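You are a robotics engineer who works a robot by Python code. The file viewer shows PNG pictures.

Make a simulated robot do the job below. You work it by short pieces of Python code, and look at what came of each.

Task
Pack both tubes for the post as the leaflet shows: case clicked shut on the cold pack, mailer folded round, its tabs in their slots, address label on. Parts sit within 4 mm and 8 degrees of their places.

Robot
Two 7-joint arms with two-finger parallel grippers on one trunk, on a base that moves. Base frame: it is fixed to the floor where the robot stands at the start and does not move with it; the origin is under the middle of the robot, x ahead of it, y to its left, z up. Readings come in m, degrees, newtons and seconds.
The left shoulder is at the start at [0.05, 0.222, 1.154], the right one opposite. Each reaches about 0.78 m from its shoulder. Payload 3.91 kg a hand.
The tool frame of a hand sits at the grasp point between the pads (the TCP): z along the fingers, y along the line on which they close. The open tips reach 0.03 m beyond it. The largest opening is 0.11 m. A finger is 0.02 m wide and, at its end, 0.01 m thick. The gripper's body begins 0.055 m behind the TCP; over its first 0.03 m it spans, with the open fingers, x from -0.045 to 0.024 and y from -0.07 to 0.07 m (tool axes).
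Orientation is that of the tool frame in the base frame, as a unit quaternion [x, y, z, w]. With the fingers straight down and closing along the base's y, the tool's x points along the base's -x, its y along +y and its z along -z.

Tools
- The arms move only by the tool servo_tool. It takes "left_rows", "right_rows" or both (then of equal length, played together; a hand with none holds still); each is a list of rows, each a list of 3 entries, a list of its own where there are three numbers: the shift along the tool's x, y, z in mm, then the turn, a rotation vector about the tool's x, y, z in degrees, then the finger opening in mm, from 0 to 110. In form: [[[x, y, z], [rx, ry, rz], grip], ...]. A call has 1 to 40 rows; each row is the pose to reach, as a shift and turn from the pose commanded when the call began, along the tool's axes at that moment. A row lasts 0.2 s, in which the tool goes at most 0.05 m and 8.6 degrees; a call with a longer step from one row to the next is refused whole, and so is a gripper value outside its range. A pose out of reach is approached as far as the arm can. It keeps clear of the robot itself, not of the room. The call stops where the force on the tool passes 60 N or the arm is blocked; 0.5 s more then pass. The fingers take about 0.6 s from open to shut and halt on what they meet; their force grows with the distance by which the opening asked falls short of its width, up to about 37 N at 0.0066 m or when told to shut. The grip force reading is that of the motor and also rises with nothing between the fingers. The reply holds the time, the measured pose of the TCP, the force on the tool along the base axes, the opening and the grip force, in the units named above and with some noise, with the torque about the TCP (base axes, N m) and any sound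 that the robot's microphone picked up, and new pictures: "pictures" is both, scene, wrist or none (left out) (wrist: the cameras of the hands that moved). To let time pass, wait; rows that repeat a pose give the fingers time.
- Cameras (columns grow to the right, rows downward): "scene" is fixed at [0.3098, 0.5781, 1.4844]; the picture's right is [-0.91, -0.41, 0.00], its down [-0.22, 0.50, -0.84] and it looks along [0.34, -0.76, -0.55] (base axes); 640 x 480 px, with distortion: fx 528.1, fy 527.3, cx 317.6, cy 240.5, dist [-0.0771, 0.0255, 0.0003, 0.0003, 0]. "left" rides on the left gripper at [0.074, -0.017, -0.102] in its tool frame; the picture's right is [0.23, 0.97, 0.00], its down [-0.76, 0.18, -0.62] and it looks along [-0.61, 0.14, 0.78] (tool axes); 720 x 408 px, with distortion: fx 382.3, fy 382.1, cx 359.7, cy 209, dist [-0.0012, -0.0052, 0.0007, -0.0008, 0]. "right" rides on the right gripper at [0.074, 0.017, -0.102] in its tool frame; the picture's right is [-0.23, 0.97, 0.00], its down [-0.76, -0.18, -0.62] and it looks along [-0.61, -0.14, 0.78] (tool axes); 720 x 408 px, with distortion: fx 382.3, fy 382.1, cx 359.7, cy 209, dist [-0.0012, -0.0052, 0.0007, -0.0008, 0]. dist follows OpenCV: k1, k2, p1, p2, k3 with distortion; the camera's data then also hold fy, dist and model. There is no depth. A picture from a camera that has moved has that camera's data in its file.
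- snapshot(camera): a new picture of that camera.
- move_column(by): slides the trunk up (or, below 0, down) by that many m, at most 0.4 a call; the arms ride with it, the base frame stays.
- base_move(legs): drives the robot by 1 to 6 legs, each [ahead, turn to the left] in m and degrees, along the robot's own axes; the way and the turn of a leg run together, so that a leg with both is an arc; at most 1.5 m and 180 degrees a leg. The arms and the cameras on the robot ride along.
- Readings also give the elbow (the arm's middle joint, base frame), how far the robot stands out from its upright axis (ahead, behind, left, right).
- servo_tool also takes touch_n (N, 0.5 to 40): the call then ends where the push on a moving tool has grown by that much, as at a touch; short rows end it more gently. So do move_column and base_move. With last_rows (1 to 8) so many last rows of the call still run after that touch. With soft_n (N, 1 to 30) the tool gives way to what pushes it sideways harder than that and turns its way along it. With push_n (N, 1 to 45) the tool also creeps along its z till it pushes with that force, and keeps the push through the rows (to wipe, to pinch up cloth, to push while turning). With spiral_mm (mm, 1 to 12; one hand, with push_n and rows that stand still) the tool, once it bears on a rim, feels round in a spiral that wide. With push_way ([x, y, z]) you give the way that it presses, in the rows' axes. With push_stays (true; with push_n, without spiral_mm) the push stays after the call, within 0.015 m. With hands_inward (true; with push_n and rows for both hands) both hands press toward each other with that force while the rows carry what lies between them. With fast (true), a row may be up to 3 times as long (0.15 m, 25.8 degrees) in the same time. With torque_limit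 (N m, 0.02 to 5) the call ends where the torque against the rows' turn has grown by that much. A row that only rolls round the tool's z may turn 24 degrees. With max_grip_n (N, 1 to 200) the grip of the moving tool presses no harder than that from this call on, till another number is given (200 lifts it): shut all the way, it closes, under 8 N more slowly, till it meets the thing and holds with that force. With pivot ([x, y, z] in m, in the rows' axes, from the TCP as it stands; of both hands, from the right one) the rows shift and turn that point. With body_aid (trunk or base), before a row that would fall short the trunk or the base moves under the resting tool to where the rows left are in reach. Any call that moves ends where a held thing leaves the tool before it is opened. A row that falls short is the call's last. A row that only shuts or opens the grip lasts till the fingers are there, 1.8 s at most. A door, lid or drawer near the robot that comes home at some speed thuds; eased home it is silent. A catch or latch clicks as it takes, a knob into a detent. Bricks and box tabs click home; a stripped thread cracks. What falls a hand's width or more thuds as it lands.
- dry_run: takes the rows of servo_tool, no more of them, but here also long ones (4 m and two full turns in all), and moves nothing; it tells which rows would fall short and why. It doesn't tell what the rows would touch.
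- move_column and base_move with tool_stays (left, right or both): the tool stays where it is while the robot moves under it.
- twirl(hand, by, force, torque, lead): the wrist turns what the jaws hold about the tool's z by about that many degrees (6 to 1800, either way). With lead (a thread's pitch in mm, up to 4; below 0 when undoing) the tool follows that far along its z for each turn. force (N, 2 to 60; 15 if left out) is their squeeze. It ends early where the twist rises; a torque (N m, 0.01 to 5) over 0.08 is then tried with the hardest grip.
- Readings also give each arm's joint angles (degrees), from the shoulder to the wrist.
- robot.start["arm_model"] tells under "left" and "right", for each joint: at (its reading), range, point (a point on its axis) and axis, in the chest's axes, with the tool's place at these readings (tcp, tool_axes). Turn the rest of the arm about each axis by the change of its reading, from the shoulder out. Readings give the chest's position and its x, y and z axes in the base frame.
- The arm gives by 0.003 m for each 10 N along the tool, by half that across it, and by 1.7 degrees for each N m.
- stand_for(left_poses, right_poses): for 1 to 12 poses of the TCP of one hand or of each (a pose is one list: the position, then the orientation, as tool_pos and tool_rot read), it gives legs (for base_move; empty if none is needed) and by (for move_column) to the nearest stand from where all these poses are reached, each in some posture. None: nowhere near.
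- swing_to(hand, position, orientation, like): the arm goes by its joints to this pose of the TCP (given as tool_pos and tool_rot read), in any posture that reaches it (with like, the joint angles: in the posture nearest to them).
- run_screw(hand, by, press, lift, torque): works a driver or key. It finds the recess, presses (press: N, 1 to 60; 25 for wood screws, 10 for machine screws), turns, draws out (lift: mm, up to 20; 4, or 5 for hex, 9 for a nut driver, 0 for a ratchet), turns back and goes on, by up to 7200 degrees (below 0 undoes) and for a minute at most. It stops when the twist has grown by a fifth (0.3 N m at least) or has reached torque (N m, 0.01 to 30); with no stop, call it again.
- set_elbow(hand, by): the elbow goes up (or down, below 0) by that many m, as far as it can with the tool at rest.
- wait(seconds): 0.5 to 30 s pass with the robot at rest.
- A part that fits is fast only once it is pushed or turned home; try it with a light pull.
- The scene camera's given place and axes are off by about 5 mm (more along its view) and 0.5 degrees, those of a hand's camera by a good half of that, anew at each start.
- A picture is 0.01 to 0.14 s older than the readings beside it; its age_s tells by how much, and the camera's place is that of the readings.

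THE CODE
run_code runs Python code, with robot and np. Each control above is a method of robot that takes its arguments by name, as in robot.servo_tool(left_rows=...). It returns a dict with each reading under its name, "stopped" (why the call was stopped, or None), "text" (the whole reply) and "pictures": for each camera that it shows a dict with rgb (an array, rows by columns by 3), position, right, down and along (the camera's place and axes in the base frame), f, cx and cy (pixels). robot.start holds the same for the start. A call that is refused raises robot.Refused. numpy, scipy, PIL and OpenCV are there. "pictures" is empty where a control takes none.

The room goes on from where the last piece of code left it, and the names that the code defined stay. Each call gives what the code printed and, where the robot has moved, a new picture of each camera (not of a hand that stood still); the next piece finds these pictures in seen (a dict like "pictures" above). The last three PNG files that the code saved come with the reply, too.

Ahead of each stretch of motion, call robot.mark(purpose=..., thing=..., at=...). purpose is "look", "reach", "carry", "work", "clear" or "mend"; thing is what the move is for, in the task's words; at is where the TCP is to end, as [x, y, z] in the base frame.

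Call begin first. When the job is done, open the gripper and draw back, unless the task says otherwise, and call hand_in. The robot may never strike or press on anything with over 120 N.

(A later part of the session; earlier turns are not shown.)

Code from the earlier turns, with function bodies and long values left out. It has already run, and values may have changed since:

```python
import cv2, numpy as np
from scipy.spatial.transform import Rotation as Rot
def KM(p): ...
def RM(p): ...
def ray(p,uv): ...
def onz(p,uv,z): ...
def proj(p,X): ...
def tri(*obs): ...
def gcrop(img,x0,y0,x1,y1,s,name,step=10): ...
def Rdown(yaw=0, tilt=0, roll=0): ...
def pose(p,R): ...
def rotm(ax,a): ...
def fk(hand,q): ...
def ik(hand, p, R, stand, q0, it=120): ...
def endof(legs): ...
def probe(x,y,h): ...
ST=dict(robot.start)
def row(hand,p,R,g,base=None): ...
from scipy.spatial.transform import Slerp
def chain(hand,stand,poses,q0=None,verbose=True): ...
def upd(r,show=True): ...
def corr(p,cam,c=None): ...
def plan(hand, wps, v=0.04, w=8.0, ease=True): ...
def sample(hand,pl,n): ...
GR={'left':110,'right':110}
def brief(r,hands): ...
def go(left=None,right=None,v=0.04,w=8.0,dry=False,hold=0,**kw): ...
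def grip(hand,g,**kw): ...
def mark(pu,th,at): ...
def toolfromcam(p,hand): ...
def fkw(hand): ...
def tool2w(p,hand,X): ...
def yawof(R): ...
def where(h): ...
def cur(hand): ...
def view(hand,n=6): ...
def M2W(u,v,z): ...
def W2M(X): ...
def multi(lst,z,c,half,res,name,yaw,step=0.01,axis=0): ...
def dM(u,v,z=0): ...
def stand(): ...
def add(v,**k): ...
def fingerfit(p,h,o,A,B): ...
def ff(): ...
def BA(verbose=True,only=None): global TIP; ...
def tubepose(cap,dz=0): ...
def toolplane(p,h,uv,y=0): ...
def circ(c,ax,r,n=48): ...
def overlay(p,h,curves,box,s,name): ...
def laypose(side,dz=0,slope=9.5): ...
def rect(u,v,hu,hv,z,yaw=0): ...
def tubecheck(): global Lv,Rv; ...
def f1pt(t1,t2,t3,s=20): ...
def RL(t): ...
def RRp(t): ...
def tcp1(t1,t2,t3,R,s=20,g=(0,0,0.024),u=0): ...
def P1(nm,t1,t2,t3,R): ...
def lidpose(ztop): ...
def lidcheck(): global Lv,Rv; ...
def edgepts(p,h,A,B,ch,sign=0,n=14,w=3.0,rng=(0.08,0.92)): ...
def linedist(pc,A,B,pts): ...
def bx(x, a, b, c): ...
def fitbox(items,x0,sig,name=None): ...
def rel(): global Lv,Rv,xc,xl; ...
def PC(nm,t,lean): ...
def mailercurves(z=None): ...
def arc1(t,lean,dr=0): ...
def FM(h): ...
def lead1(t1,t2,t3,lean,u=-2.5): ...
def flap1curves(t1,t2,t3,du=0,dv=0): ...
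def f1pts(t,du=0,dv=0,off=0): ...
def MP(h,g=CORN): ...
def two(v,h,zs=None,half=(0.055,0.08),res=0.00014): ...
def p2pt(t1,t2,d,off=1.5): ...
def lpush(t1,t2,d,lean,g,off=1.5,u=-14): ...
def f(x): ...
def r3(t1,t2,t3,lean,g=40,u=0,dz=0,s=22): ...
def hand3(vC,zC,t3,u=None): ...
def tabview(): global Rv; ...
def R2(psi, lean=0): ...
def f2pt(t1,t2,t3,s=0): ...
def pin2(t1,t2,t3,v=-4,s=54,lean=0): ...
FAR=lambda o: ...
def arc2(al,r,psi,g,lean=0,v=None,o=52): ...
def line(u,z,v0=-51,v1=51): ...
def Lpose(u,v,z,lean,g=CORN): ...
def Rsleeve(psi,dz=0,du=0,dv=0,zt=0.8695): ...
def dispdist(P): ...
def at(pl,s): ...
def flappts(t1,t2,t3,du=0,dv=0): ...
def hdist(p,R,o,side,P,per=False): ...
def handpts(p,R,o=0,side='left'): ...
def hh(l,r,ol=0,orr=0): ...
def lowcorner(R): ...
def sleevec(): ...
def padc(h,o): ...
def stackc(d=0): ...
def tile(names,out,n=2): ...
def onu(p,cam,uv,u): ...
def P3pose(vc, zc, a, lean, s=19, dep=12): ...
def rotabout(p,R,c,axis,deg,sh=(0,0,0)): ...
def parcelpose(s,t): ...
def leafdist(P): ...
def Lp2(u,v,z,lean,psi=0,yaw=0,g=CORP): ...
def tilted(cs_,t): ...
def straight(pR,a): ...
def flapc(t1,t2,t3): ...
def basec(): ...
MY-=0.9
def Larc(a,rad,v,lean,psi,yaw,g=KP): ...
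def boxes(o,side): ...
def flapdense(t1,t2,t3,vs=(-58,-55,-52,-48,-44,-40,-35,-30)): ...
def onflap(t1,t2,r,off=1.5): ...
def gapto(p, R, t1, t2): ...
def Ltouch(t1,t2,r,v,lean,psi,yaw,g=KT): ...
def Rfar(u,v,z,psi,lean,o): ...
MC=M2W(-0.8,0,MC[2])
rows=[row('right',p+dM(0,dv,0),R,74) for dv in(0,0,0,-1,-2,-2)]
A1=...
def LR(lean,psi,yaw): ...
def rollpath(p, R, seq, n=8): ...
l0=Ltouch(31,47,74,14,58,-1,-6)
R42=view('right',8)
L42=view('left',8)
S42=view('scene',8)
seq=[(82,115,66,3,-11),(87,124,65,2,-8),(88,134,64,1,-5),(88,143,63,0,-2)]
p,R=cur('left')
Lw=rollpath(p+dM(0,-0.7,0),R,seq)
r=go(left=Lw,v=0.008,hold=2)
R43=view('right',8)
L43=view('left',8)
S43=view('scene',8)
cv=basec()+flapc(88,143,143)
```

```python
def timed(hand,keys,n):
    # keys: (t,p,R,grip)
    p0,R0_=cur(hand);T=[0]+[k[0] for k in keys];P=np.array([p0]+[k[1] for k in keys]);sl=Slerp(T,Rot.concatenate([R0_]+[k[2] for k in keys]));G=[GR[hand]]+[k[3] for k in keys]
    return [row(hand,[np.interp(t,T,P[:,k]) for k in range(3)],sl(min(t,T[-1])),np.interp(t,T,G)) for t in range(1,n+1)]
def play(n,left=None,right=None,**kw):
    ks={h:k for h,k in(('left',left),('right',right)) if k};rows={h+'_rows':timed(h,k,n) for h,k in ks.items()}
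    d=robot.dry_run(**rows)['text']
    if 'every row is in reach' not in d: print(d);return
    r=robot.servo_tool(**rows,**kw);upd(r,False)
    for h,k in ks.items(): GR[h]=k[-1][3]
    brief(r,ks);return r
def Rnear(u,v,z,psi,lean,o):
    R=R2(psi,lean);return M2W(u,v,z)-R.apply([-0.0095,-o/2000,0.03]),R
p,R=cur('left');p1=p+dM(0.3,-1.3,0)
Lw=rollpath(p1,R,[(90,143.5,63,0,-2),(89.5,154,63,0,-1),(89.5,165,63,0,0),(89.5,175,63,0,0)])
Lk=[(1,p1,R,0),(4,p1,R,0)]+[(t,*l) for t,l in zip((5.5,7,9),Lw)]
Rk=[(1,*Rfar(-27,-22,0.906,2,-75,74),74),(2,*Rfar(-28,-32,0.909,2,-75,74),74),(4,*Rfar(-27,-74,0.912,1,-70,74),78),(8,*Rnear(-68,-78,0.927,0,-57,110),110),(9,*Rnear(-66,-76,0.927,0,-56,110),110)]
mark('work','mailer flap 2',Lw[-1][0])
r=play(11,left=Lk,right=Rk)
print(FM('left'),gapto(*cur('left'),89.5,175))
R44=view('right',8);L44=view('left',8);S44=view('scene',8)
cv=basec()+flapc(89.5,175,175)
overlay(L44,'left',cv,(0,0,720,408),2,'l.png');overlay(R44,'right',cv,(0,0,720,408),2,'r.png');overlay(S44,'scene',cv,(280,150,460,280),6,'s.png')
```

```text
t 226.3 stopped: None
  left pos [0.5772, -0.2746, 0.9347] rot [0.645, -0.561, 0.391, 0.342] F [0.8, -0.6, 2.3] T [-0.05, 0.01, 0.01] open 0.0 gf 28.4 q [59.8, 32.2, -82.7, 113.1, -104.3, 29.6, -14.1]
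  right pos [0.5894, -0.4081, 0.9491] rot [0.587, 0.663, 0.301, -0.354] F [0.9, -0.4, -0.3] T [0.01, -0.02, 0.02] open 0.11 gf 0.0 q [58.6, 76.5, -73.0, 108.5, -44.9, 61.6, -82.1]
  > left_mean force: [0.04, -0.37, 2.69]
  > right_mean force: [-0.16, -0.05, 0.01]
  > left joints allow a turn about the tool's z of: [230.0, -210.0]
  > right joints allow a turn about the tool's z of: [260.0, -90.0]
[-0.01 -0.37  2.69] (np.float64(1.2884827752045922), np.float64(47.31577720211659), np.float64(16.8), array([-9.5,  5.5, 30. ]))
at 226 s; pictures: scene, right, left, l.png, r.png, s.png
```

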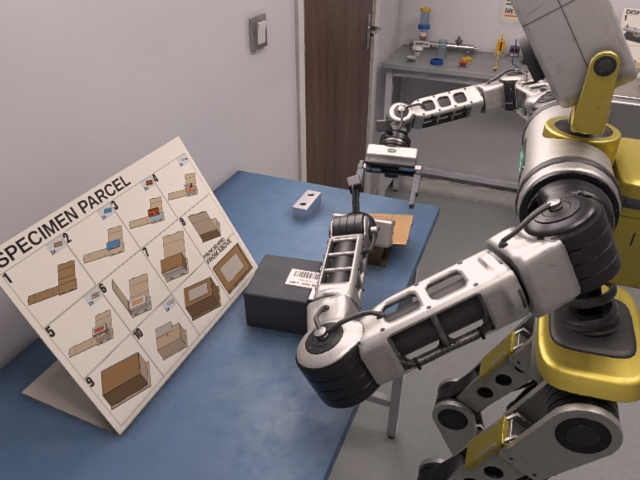

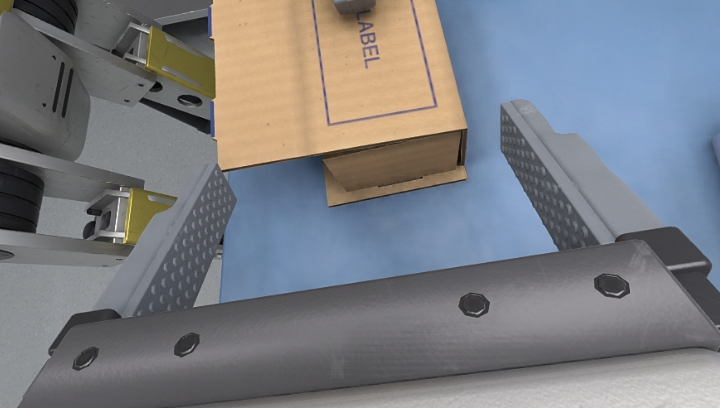

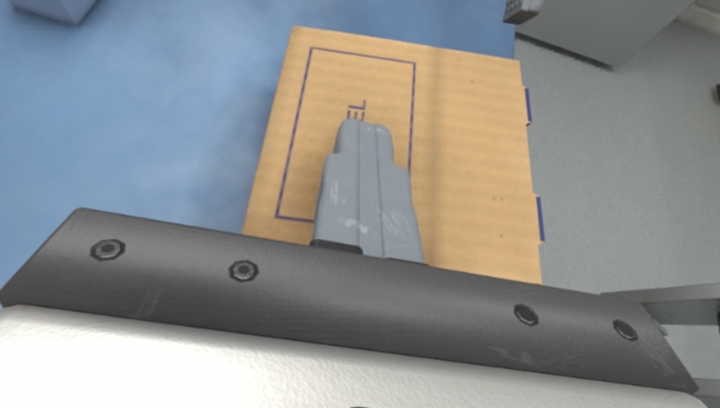

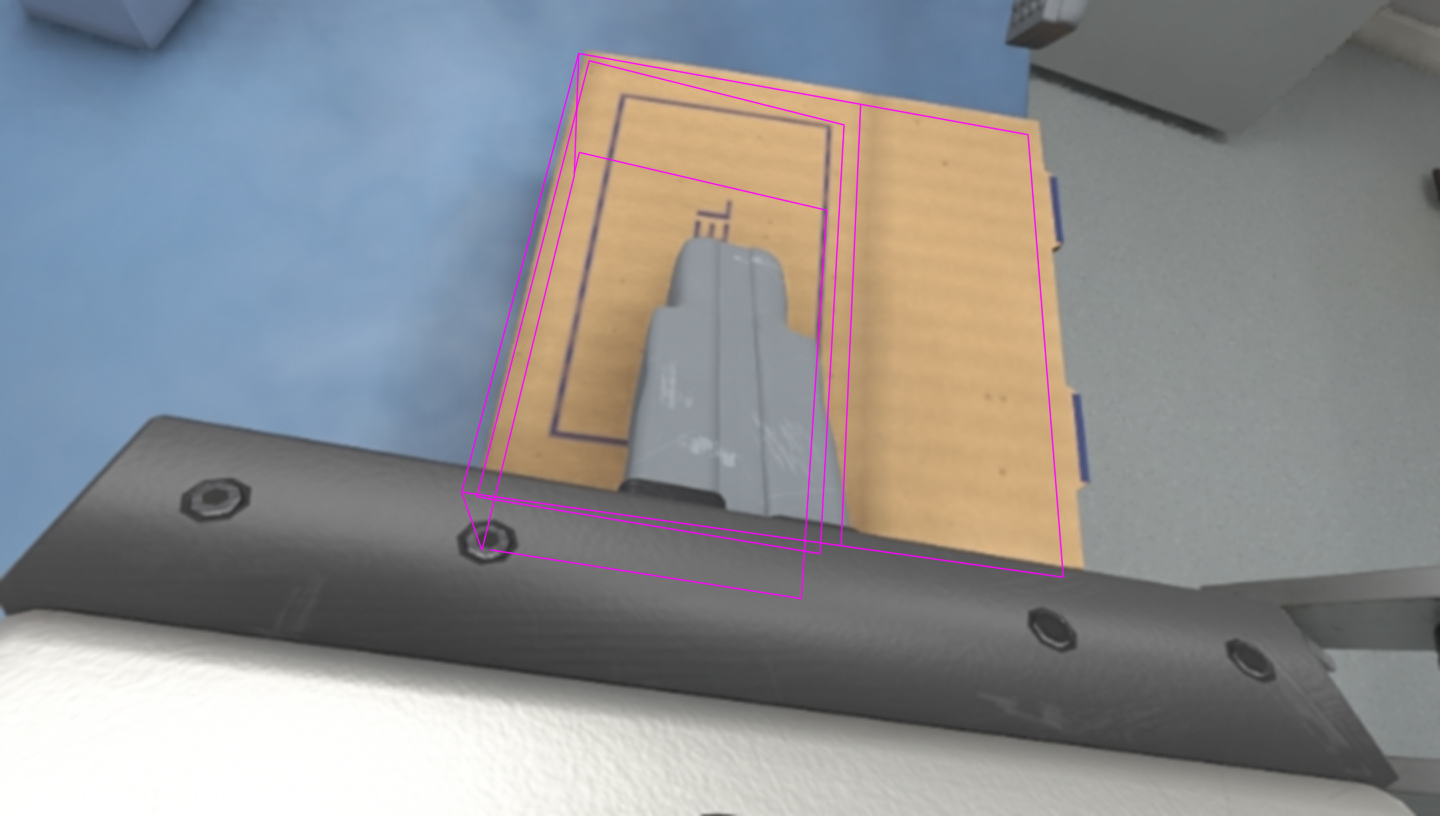

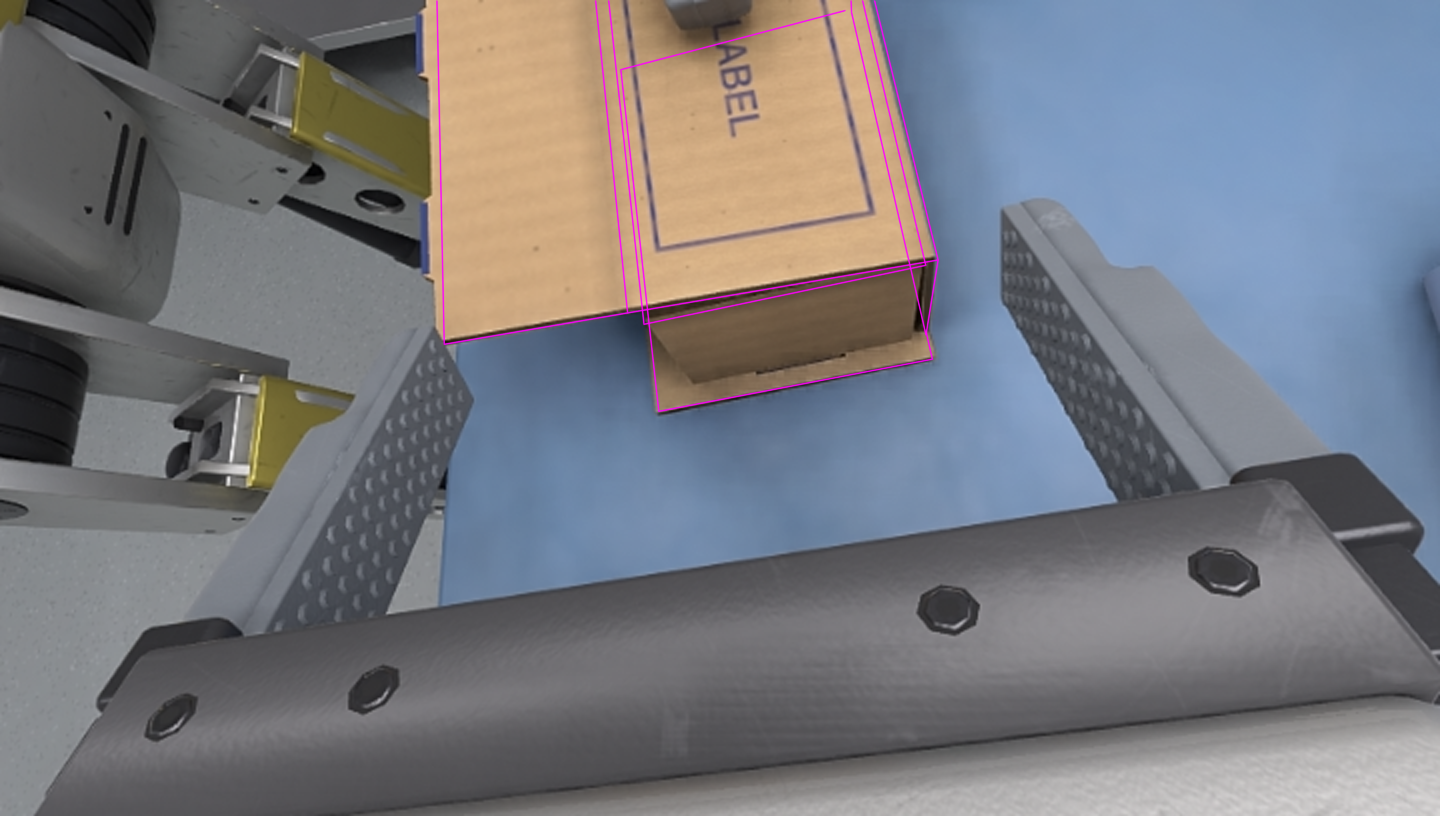

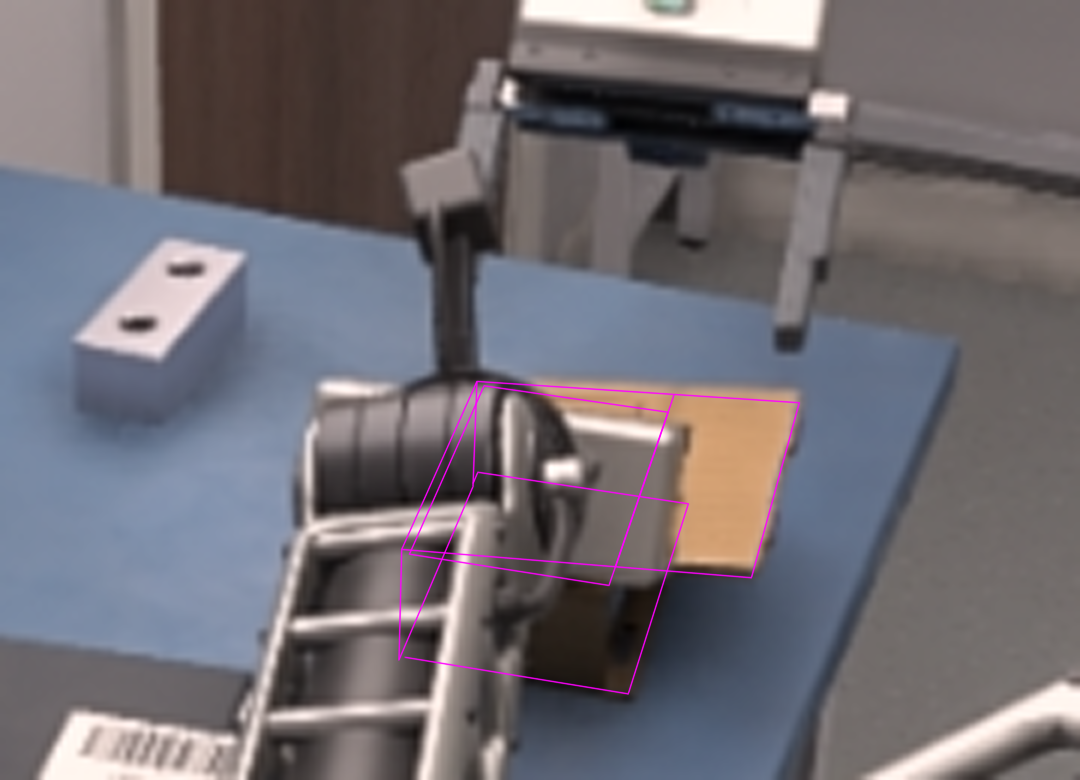

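```python
def Cfold(a,zc,far=38.3,r_=31,v=-38):
    a=np.radians(a);u=-36.6-r_*np.cos(a)-1.5*np.sin(a);z=zc+(-r_*np.sin(a)+1.5*np.cos(a))/1000;o=far-u
    return (*Rnear(u,v,z,0,-56,o),o)
Rk=[(3,*Rnear(-68,-38,0.926,0,-56,110),110),(4,*Rnear(-68,-38,0.918,0,-56,110),110),(6,*Cfold(0,0.9065,39.2)),(8,*Cfold(18,0.9065)),(10,*Cfold(35,0.9065)),(12,*Cfold(48,0.908)),(14,*Cfold(60,0.911)),(15,*Cfold(67,0.913))]
print([round(k[3],1) for k in Rk])
mark('work','mailer flap 2',Rk[-1][1])
r=play(17,right=Rk,max_grip_n=7.5)
o=ST['right_opening']*1000
print(FM('left'),FM('right'),MP('right',np.array([-0.0095,-o/2000,0.03])),MP('right',np.array([-0.0095,o/2000,0.03])))
R45=view('right',8);L45=view('left',8);S45=view('scene',8)
cv=basec()+flapc(90.5,174,247)
overlay(L45,'left',cv,(0,0,720,408),2,'l.png');overlay(R45,'right',cv,(0,0,720,408),2,'r.png');overlay(S45,'scene',cv,(330,190,440,280),8,'s.png')
```

```text
[110, 110, np.float64(106.8), np.float64(104.8), np.float64(101.2), np.float64(96.8), np.float64(91.7), np.float64(88.4)]
t 229.8 stopped: None
  right pos [0.5901, -0.3706, 0.9092] rot [0.581, 0.666, 0.307, -0.354] F [-0.6, -1.3, 3.3] T [0.02, 0.07, 0.01] open 0.0906 gf 5.0 q [54.4, 69.9, -74.7, 108.1, -49.6, 54.2, -81.8]
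  > left_mean force: [0.13, -0.2, 0.46]
  > right_mean force: [-0.91, -0.83, 3.08]
  > right joints allow a turn about the tool's z of: [280.0, -90.0]
[ 0.1  -0.22  0.46] [-1.01 -0.7   3.08] [-50.3 -39.2 884.5] [ 40.3 -38.9 884.2]
at 230 s; pictures: scene, right, l.png, r.png, s.png
```

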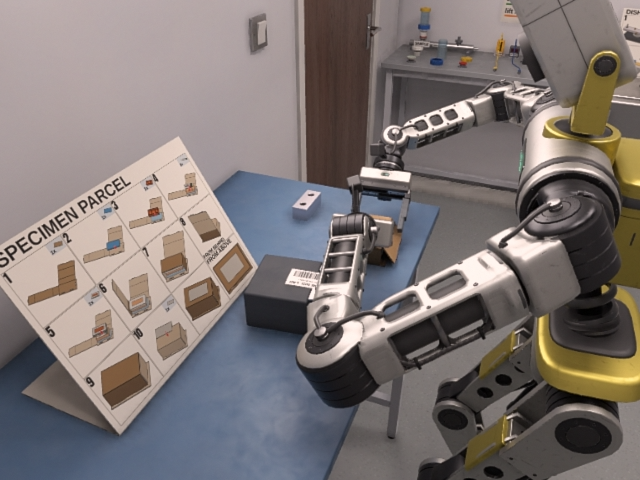

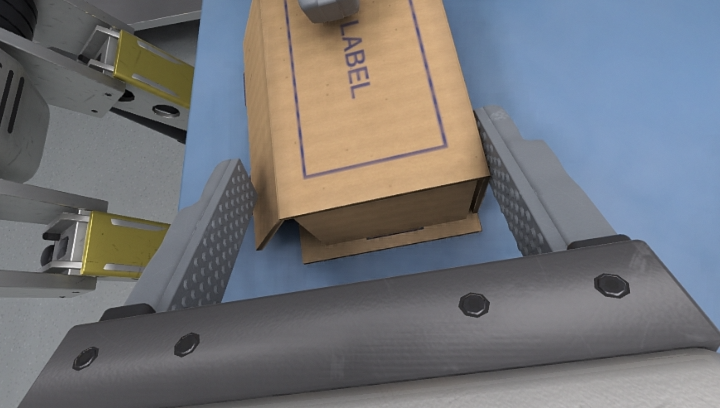

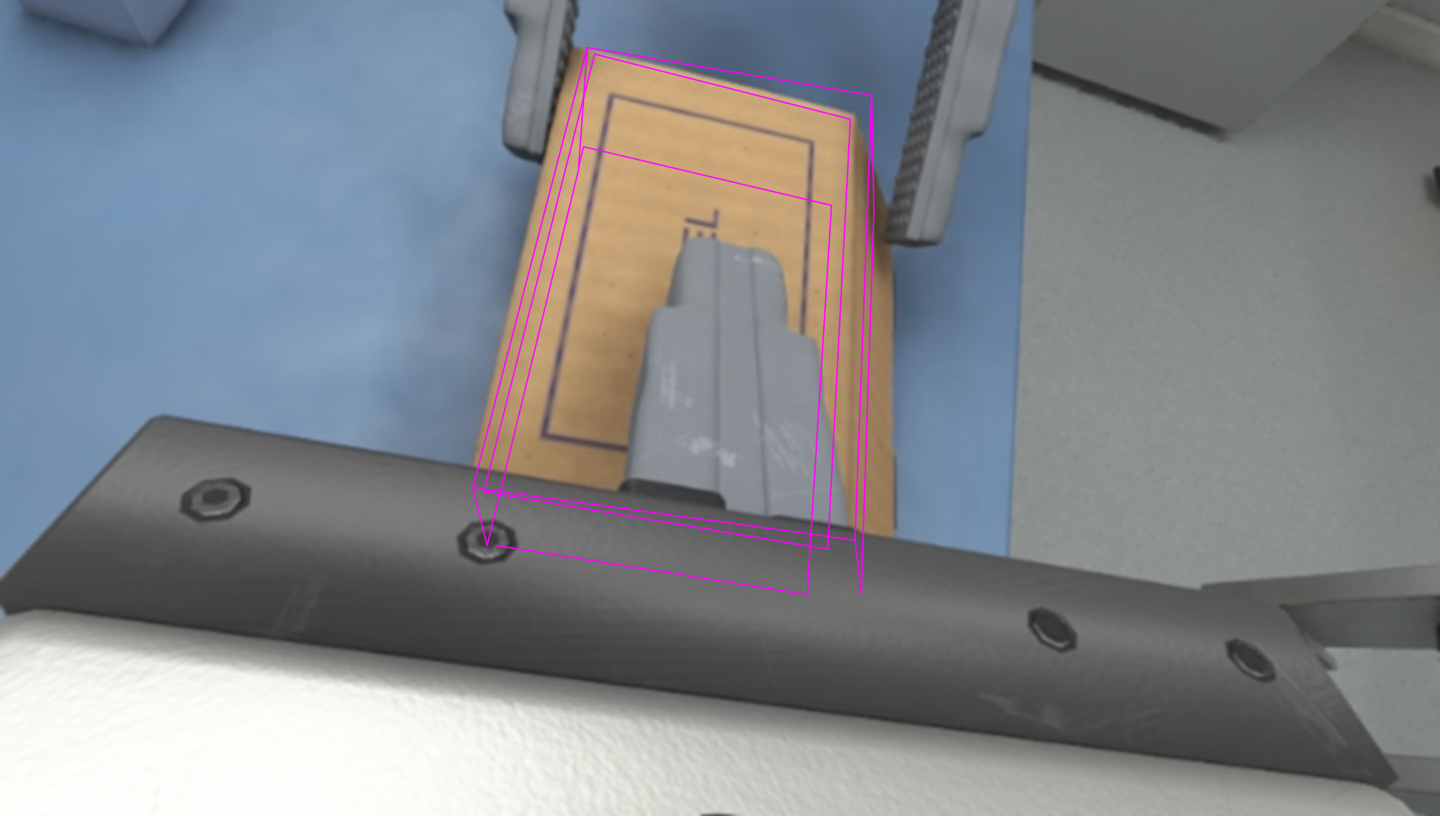

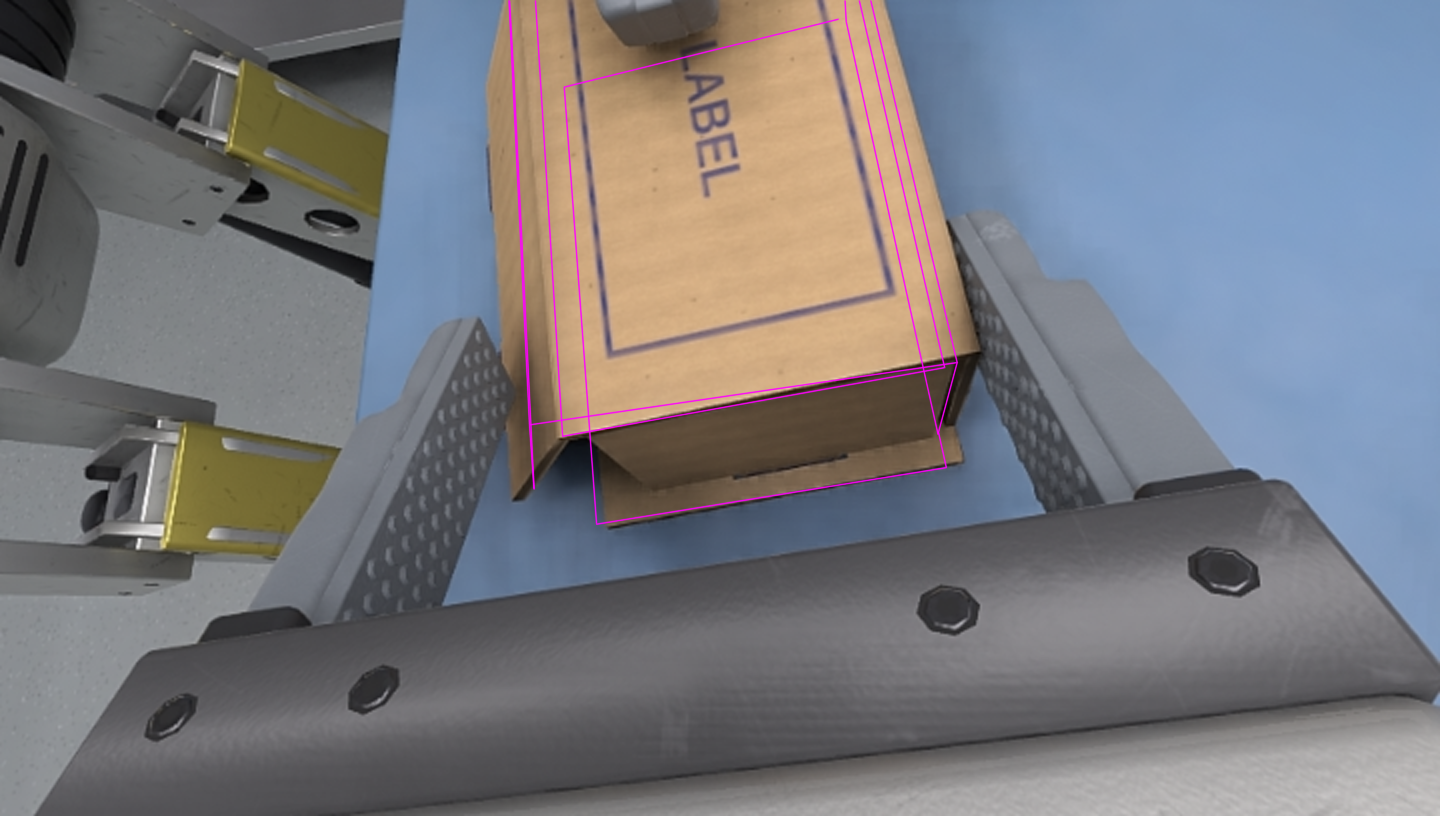

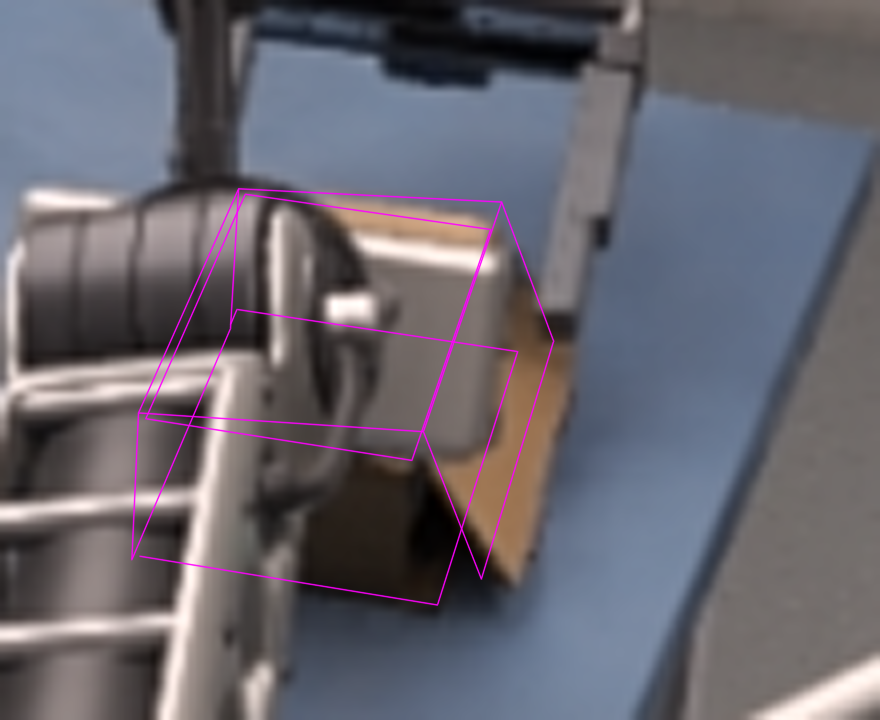

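```python
MC=M2W(2.2,0,MC[2]);MY+=0.4
o=ST['right_opening']*1000;f=MP('right',np.array([-0.0095,o/2000,0.03]));print(f)
Rk=[(t,*Rfar(f[0],f[1],f[2]/1000,psi,-56,o_),o_) for t,psi,o_ in((2,-0.8,85),(4,-1.0,81),(6,-1.0,77))]
r=play(8,right=Rk)
o=ST['right_opening']*1000
print(FM('left'),FM('right'),MP('right',np.array([-0.0095,-o/2000,0.03])),MP('right',np.array([-0.0095,o/2000,0.03])))
R46=view('right',8);L46=view('left',8);S46=view('scene',10)
cv=basec()+flapc(90.5,174,265)
overlay(L46,'left',cv,(0,0,720,408),2,'l.png');overlay(R46,'right',[],(240,150,520,280),6,'r.png');overlay(S46,'scene',[],(350,210,420,280),12,'s.png')
```

```text
[ 37.8 -39.1 884.2]
t 231.7 stopped: None
  right pos [0.5973, -0.3676, 0.9094] rot [0.581, 0.662, 0.304, -0.362] F [-0.9, -0.1, 1.0] T [0.02, 0.11, 0.03] open 0.0859 gf 5.2 q [57.2, 68.8, -77.3, 105.9, -47.6, 55.1, -82.7]
  > left_mean force: [-0.01, 0.18, 0.26]
  > right_mean force: [-1.28, 0.0, 0.91]
  > right joints allow a turn about the tool's z of: [280.0, -90.0]
[0.02 0.18 0.26] [-1.27  0.18  0.91] [-44.  -38.2 885.6] [ 41.9 -38.3 884.1]
at 232 s; pictures: scene, right, l.png, r.png, s.png
```

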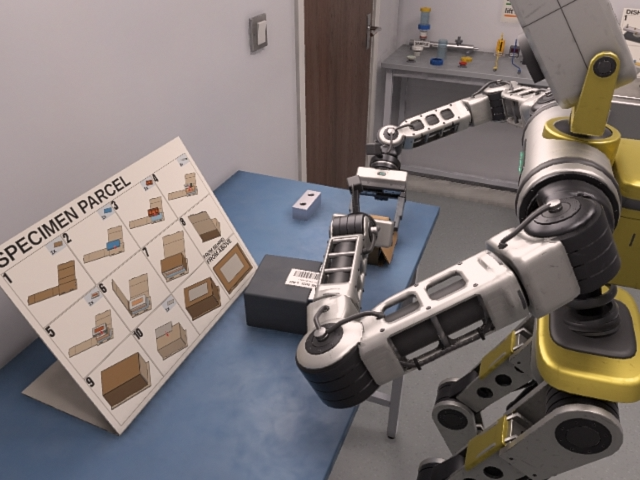

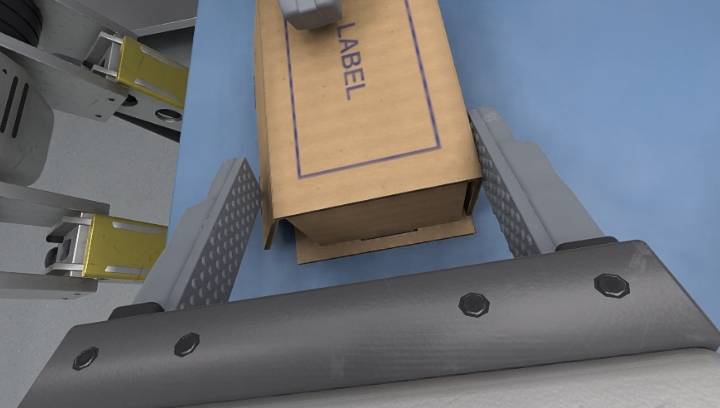

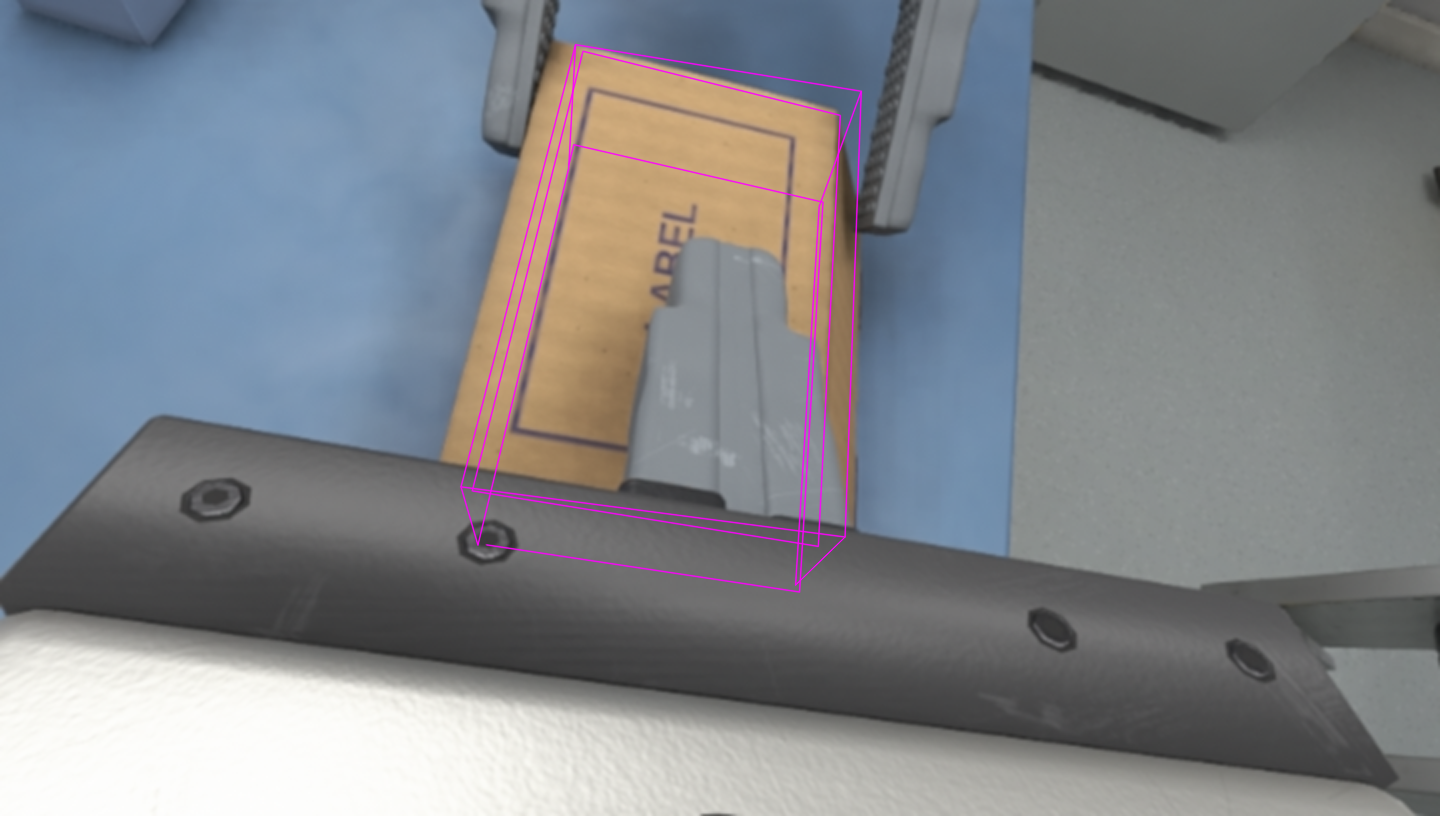

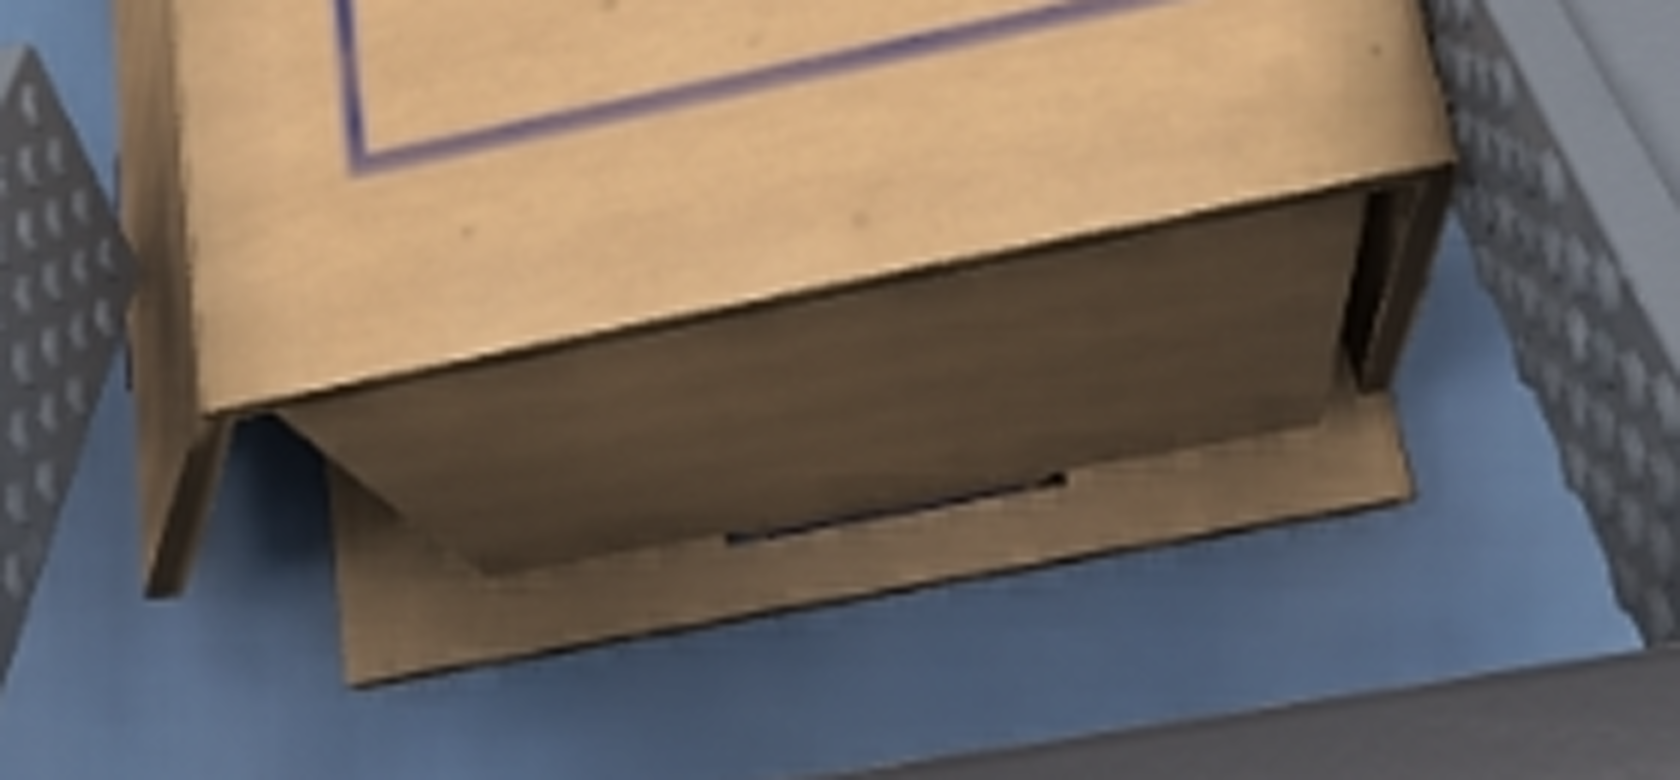

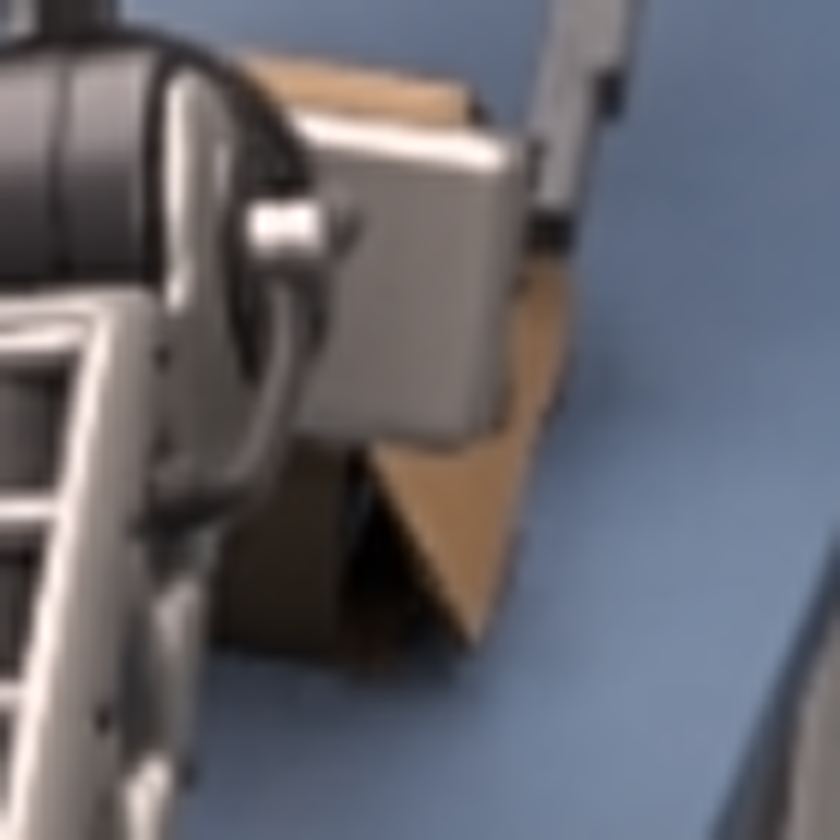

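```python
cr,cl=corr(R46,'right'),corr(L46,'left')
def z6(x,y,x0=240,y0=150,s=6): return (x0+x/s-0.5,y0+y/s-0.5)
for nm,a,b in(('C',z6(205,412),(837/2-.5,110/2-.5)),('B',z6(1452,160),(555/2-.5,40/2-.5))):
    X,e=tri((cr,a),(cl,b));print(nm,W2M(X),e)
print('lip',[W2M(onz(cr,z6(*uv),0.8629)) for uv in((347,684),(1415,493))])
def onv(p,cam,uv,v):
    q=corr(p,cam);d=ray(q,uv);o=np.array(q['position']);n=dM(0,1000);return W2M(o+d*((M2W(0,v,0.9)-o)@n)/(d@n))
for z in(0.868,0.871,0.874): print(W2M(onz(cr,z6(145,597),z)))
print(onv(S46,'scene',(350+476/12-.5,210+650/12-.5),58))
```

```text
C [-32.  -57.4 906.7] [0.3, 0.3]
B [ 40.7 -56.8 907.3] [0.4, 0.4]
lip [array([-39.9, -65.6, 862.9]), array([ 40.8, -64.9, 862.9])]
[-53.7 -57.4 868. ]
[-52.3 -58.2 871. ]
[-51. -59. 874.]
[-54.6  58.  868. ]
at 232 s; pictures: none, as the robot has not moved
```

```python
MC=M2W(4.1,0.6,MC[2]);MY-=0.2
o=ST['right_opening']*1000;f=MP('right',np.array([-0.0095,o/2000,0.03]));print(f)
GR['right']=85.5
Rk=[(t,*Rfar(f[0],f[1],f[2]/1000,psi,-56,o_+0.8),o_) for t,psi,o_ in((1,-1.3,85),(2,-2.0,82),(3,-2.8,82),(4,-3.6,78.8),(5,-4.5,78.8))]
r=play(7,right=Rk,max_grip_n=200)
o=ST['right_opening']*1000
print(FM('left'),FM('right'),MP('right',np.array([-0.0095,-o/2000,0.03])),MP('right',np.array([-0.0095,o/2000,0.03])))
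R47=view('right',8);L47=view('left',8);S47=view('scene',10)
cv=basec()+flapc(90.5,174,258)
overlay(L47,'left',cv,(0,0,720,408),2,'l.png');overlay(R47,'right',[],(240,150,520,280),6,'r.png');overlay(S47,'scene',[],(350,210,420,280),12,'s.png')
```

```text
[ 37.9 -38.8 884.1]
t 233.0 stopped: stopped in row 5 (right hand): the held thing left the tool; the commanded pose is now the measured one
  right pos [0.6022, -0.3675, 0.911] rot [0.593, 0.655, 0.283, -0.373] F [0.0, 0.5, 0.6] T [0.02, -0.1, 0.04] open 0.0787 gf 6.0 q [58.8, 67.2, -77.6, 104.2, -48.2, 57.6, -78.8]
  > right joints allow a turn about the tool's z of: [280.0, -100.0]
  > stopped in row 5 (right hand): the held thing left the tool; the commanded pose is now the measured one
[0.01 0.18 0.26] [-1.27  0.18  0.91] [-41.1 -38.9 889. ] [ 37.4 -39.  883.4]
at 233 s; pictures: scene, right, l.png, r.png, s.png
```

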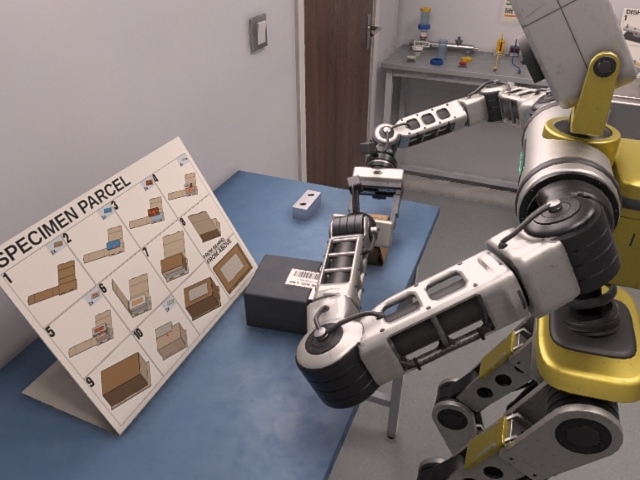

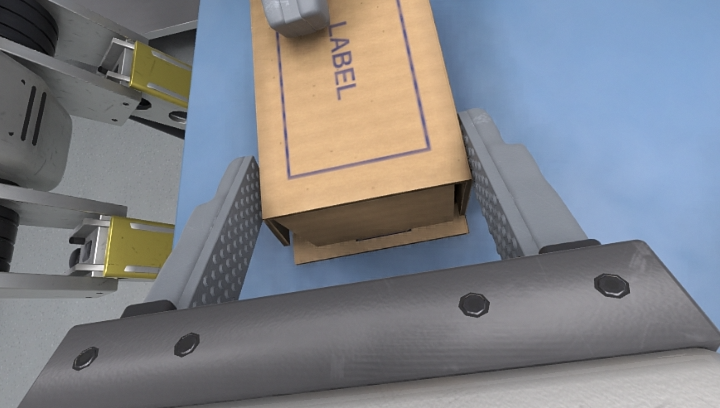

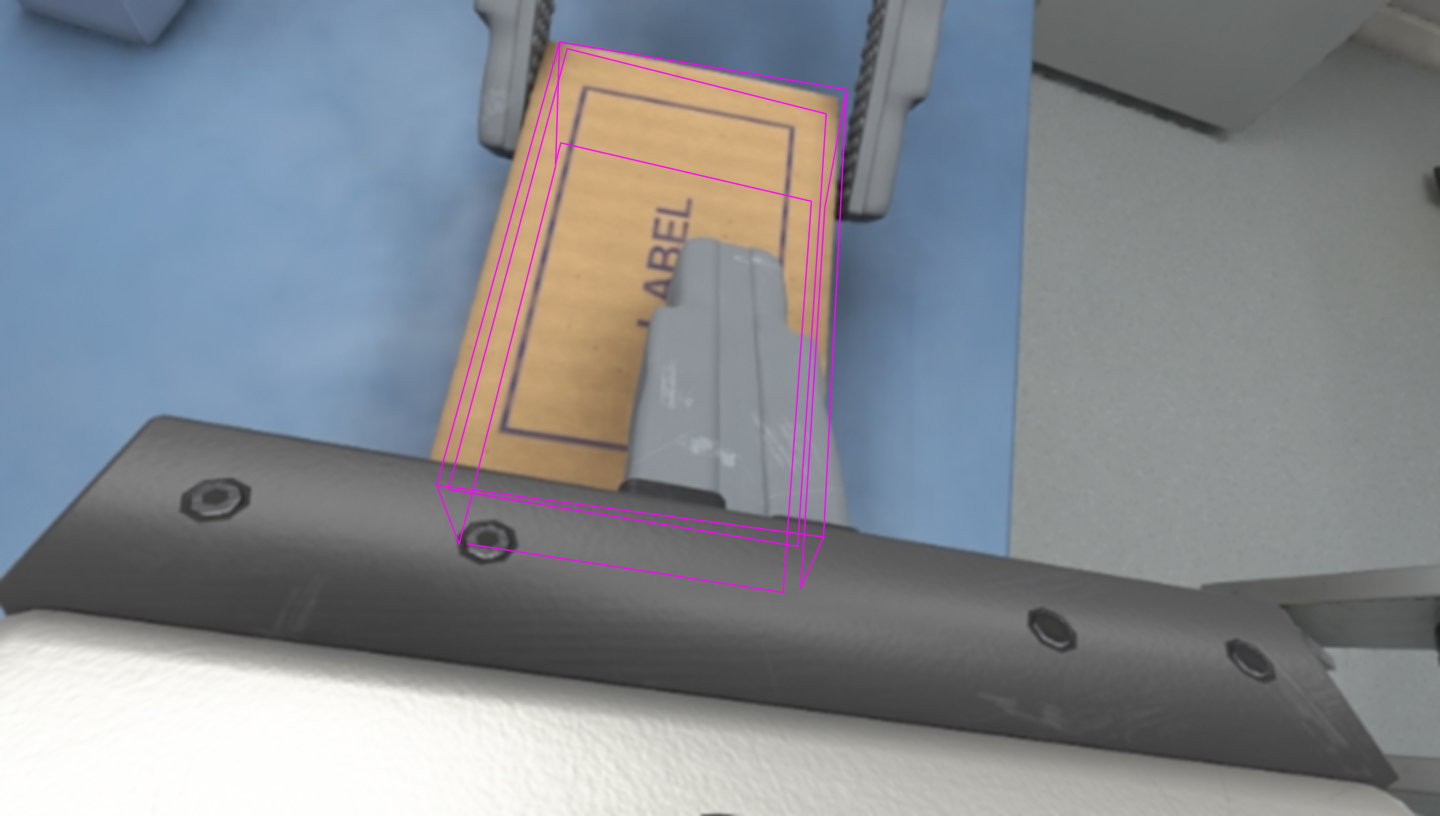

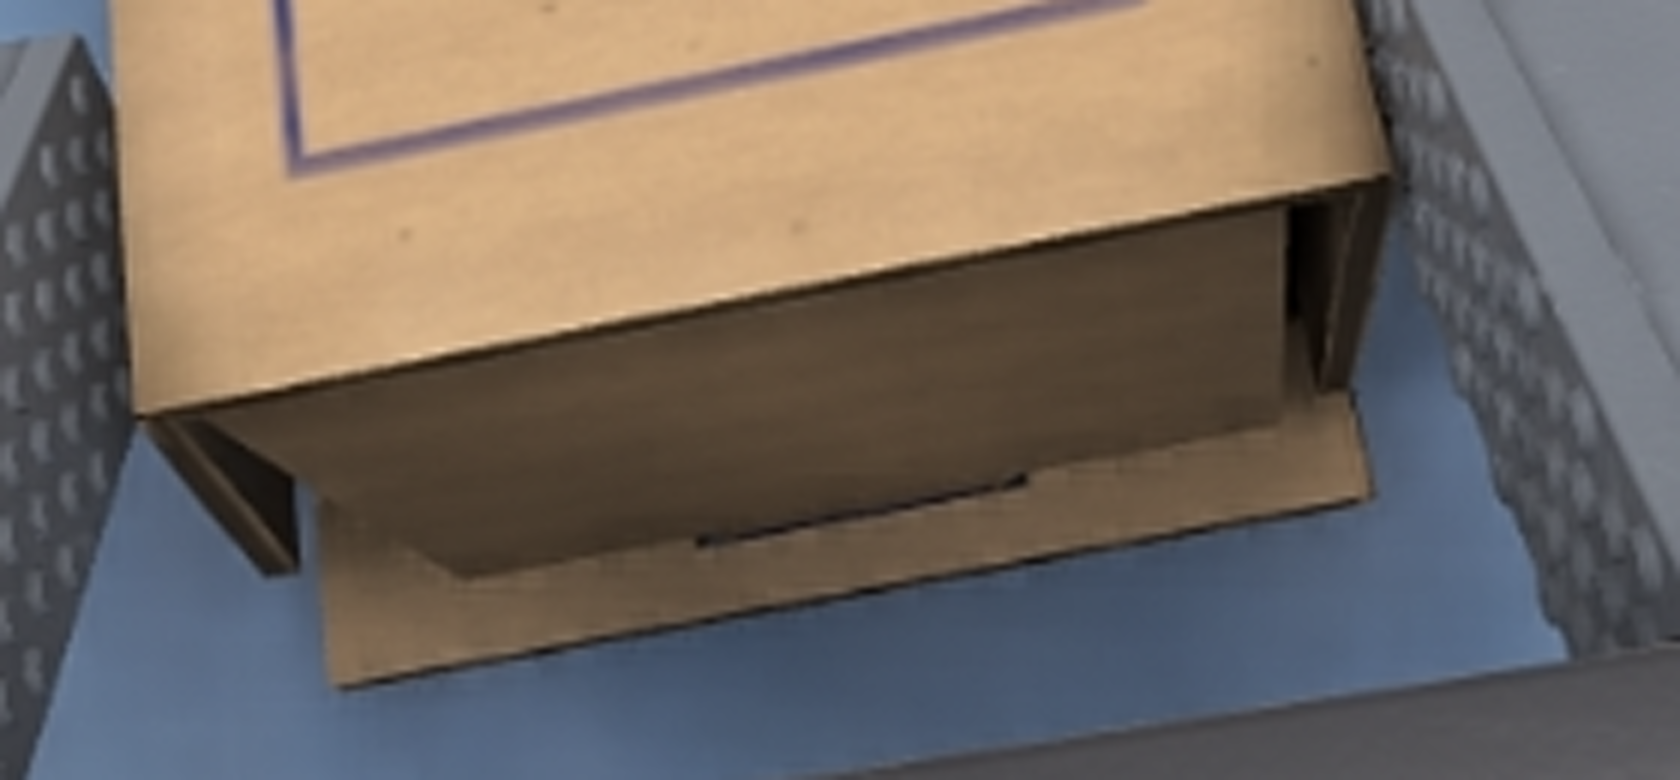

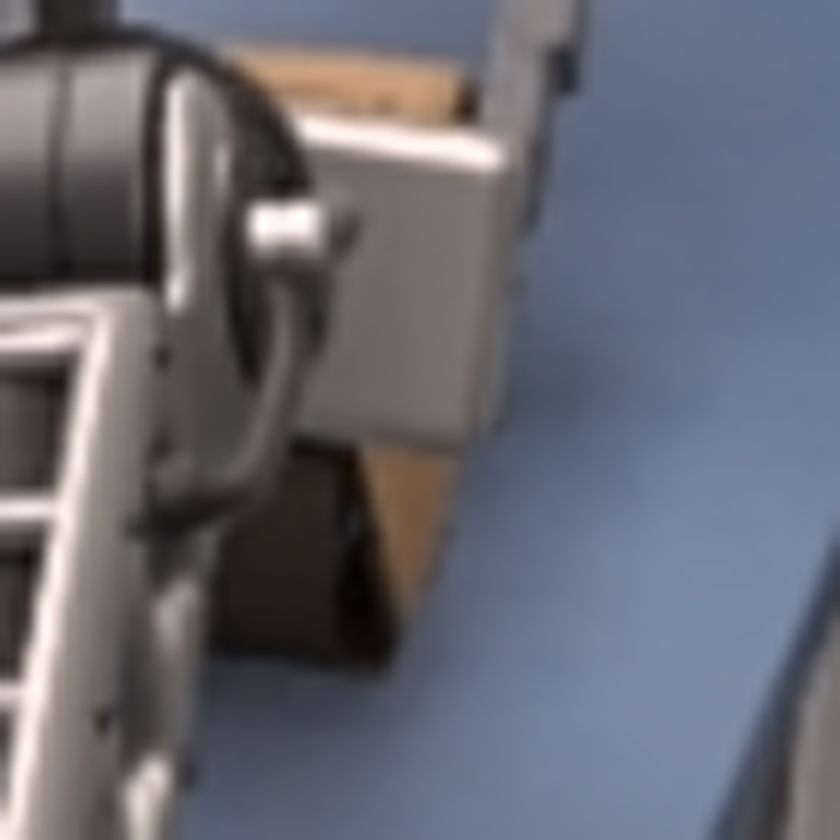

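```python
cr,cl=corr(R47,'right'),corr(L47,'left')
gcrop(L47['rgb'],260,10,440,80,8,'l.png',10)
for nm,a,b in(('C',z6(137,415),(839/2-.5,98/2-.5)),('B',z6(1390,172),(549/2-.5,39/2-.5))):
    X,e=tri((cr,a),(cl,b));print(nm,W2M(X),e)
print('lip',[W2M(onz(cr,z6(*uv),0.8629)) for uv in((332,685),(1375,493))])
for z in(0.865,0.867,0.869): print(W2M(onz(cr,z6(265,576),z)),W2M(onz(cr,z6(300,572),z)))
print(onv(S47,'scene',(350+403/12-.5,210+635/12-.5),58))
```

```text
C [-35.1 -57.6 911.1] [0.0, 0.0]
B [ 38.  -57.3 907.1] [0.1, 0.1]
lip [array([-44.6, -65.7, 862.9]), array([ 36.1, -65.4, 862.9])]
[-48.6 -56.5 865. ] [-45.7 -56.7 865. ]
[-47.7 -57.1 867. ] [-44.8 -57.3 867. ]
[-46.8 -57.6 869. ] [-43.9 -57.8 869. ]
[-46.6  58.  869.3]
at 233 s; pictures: l.png
```

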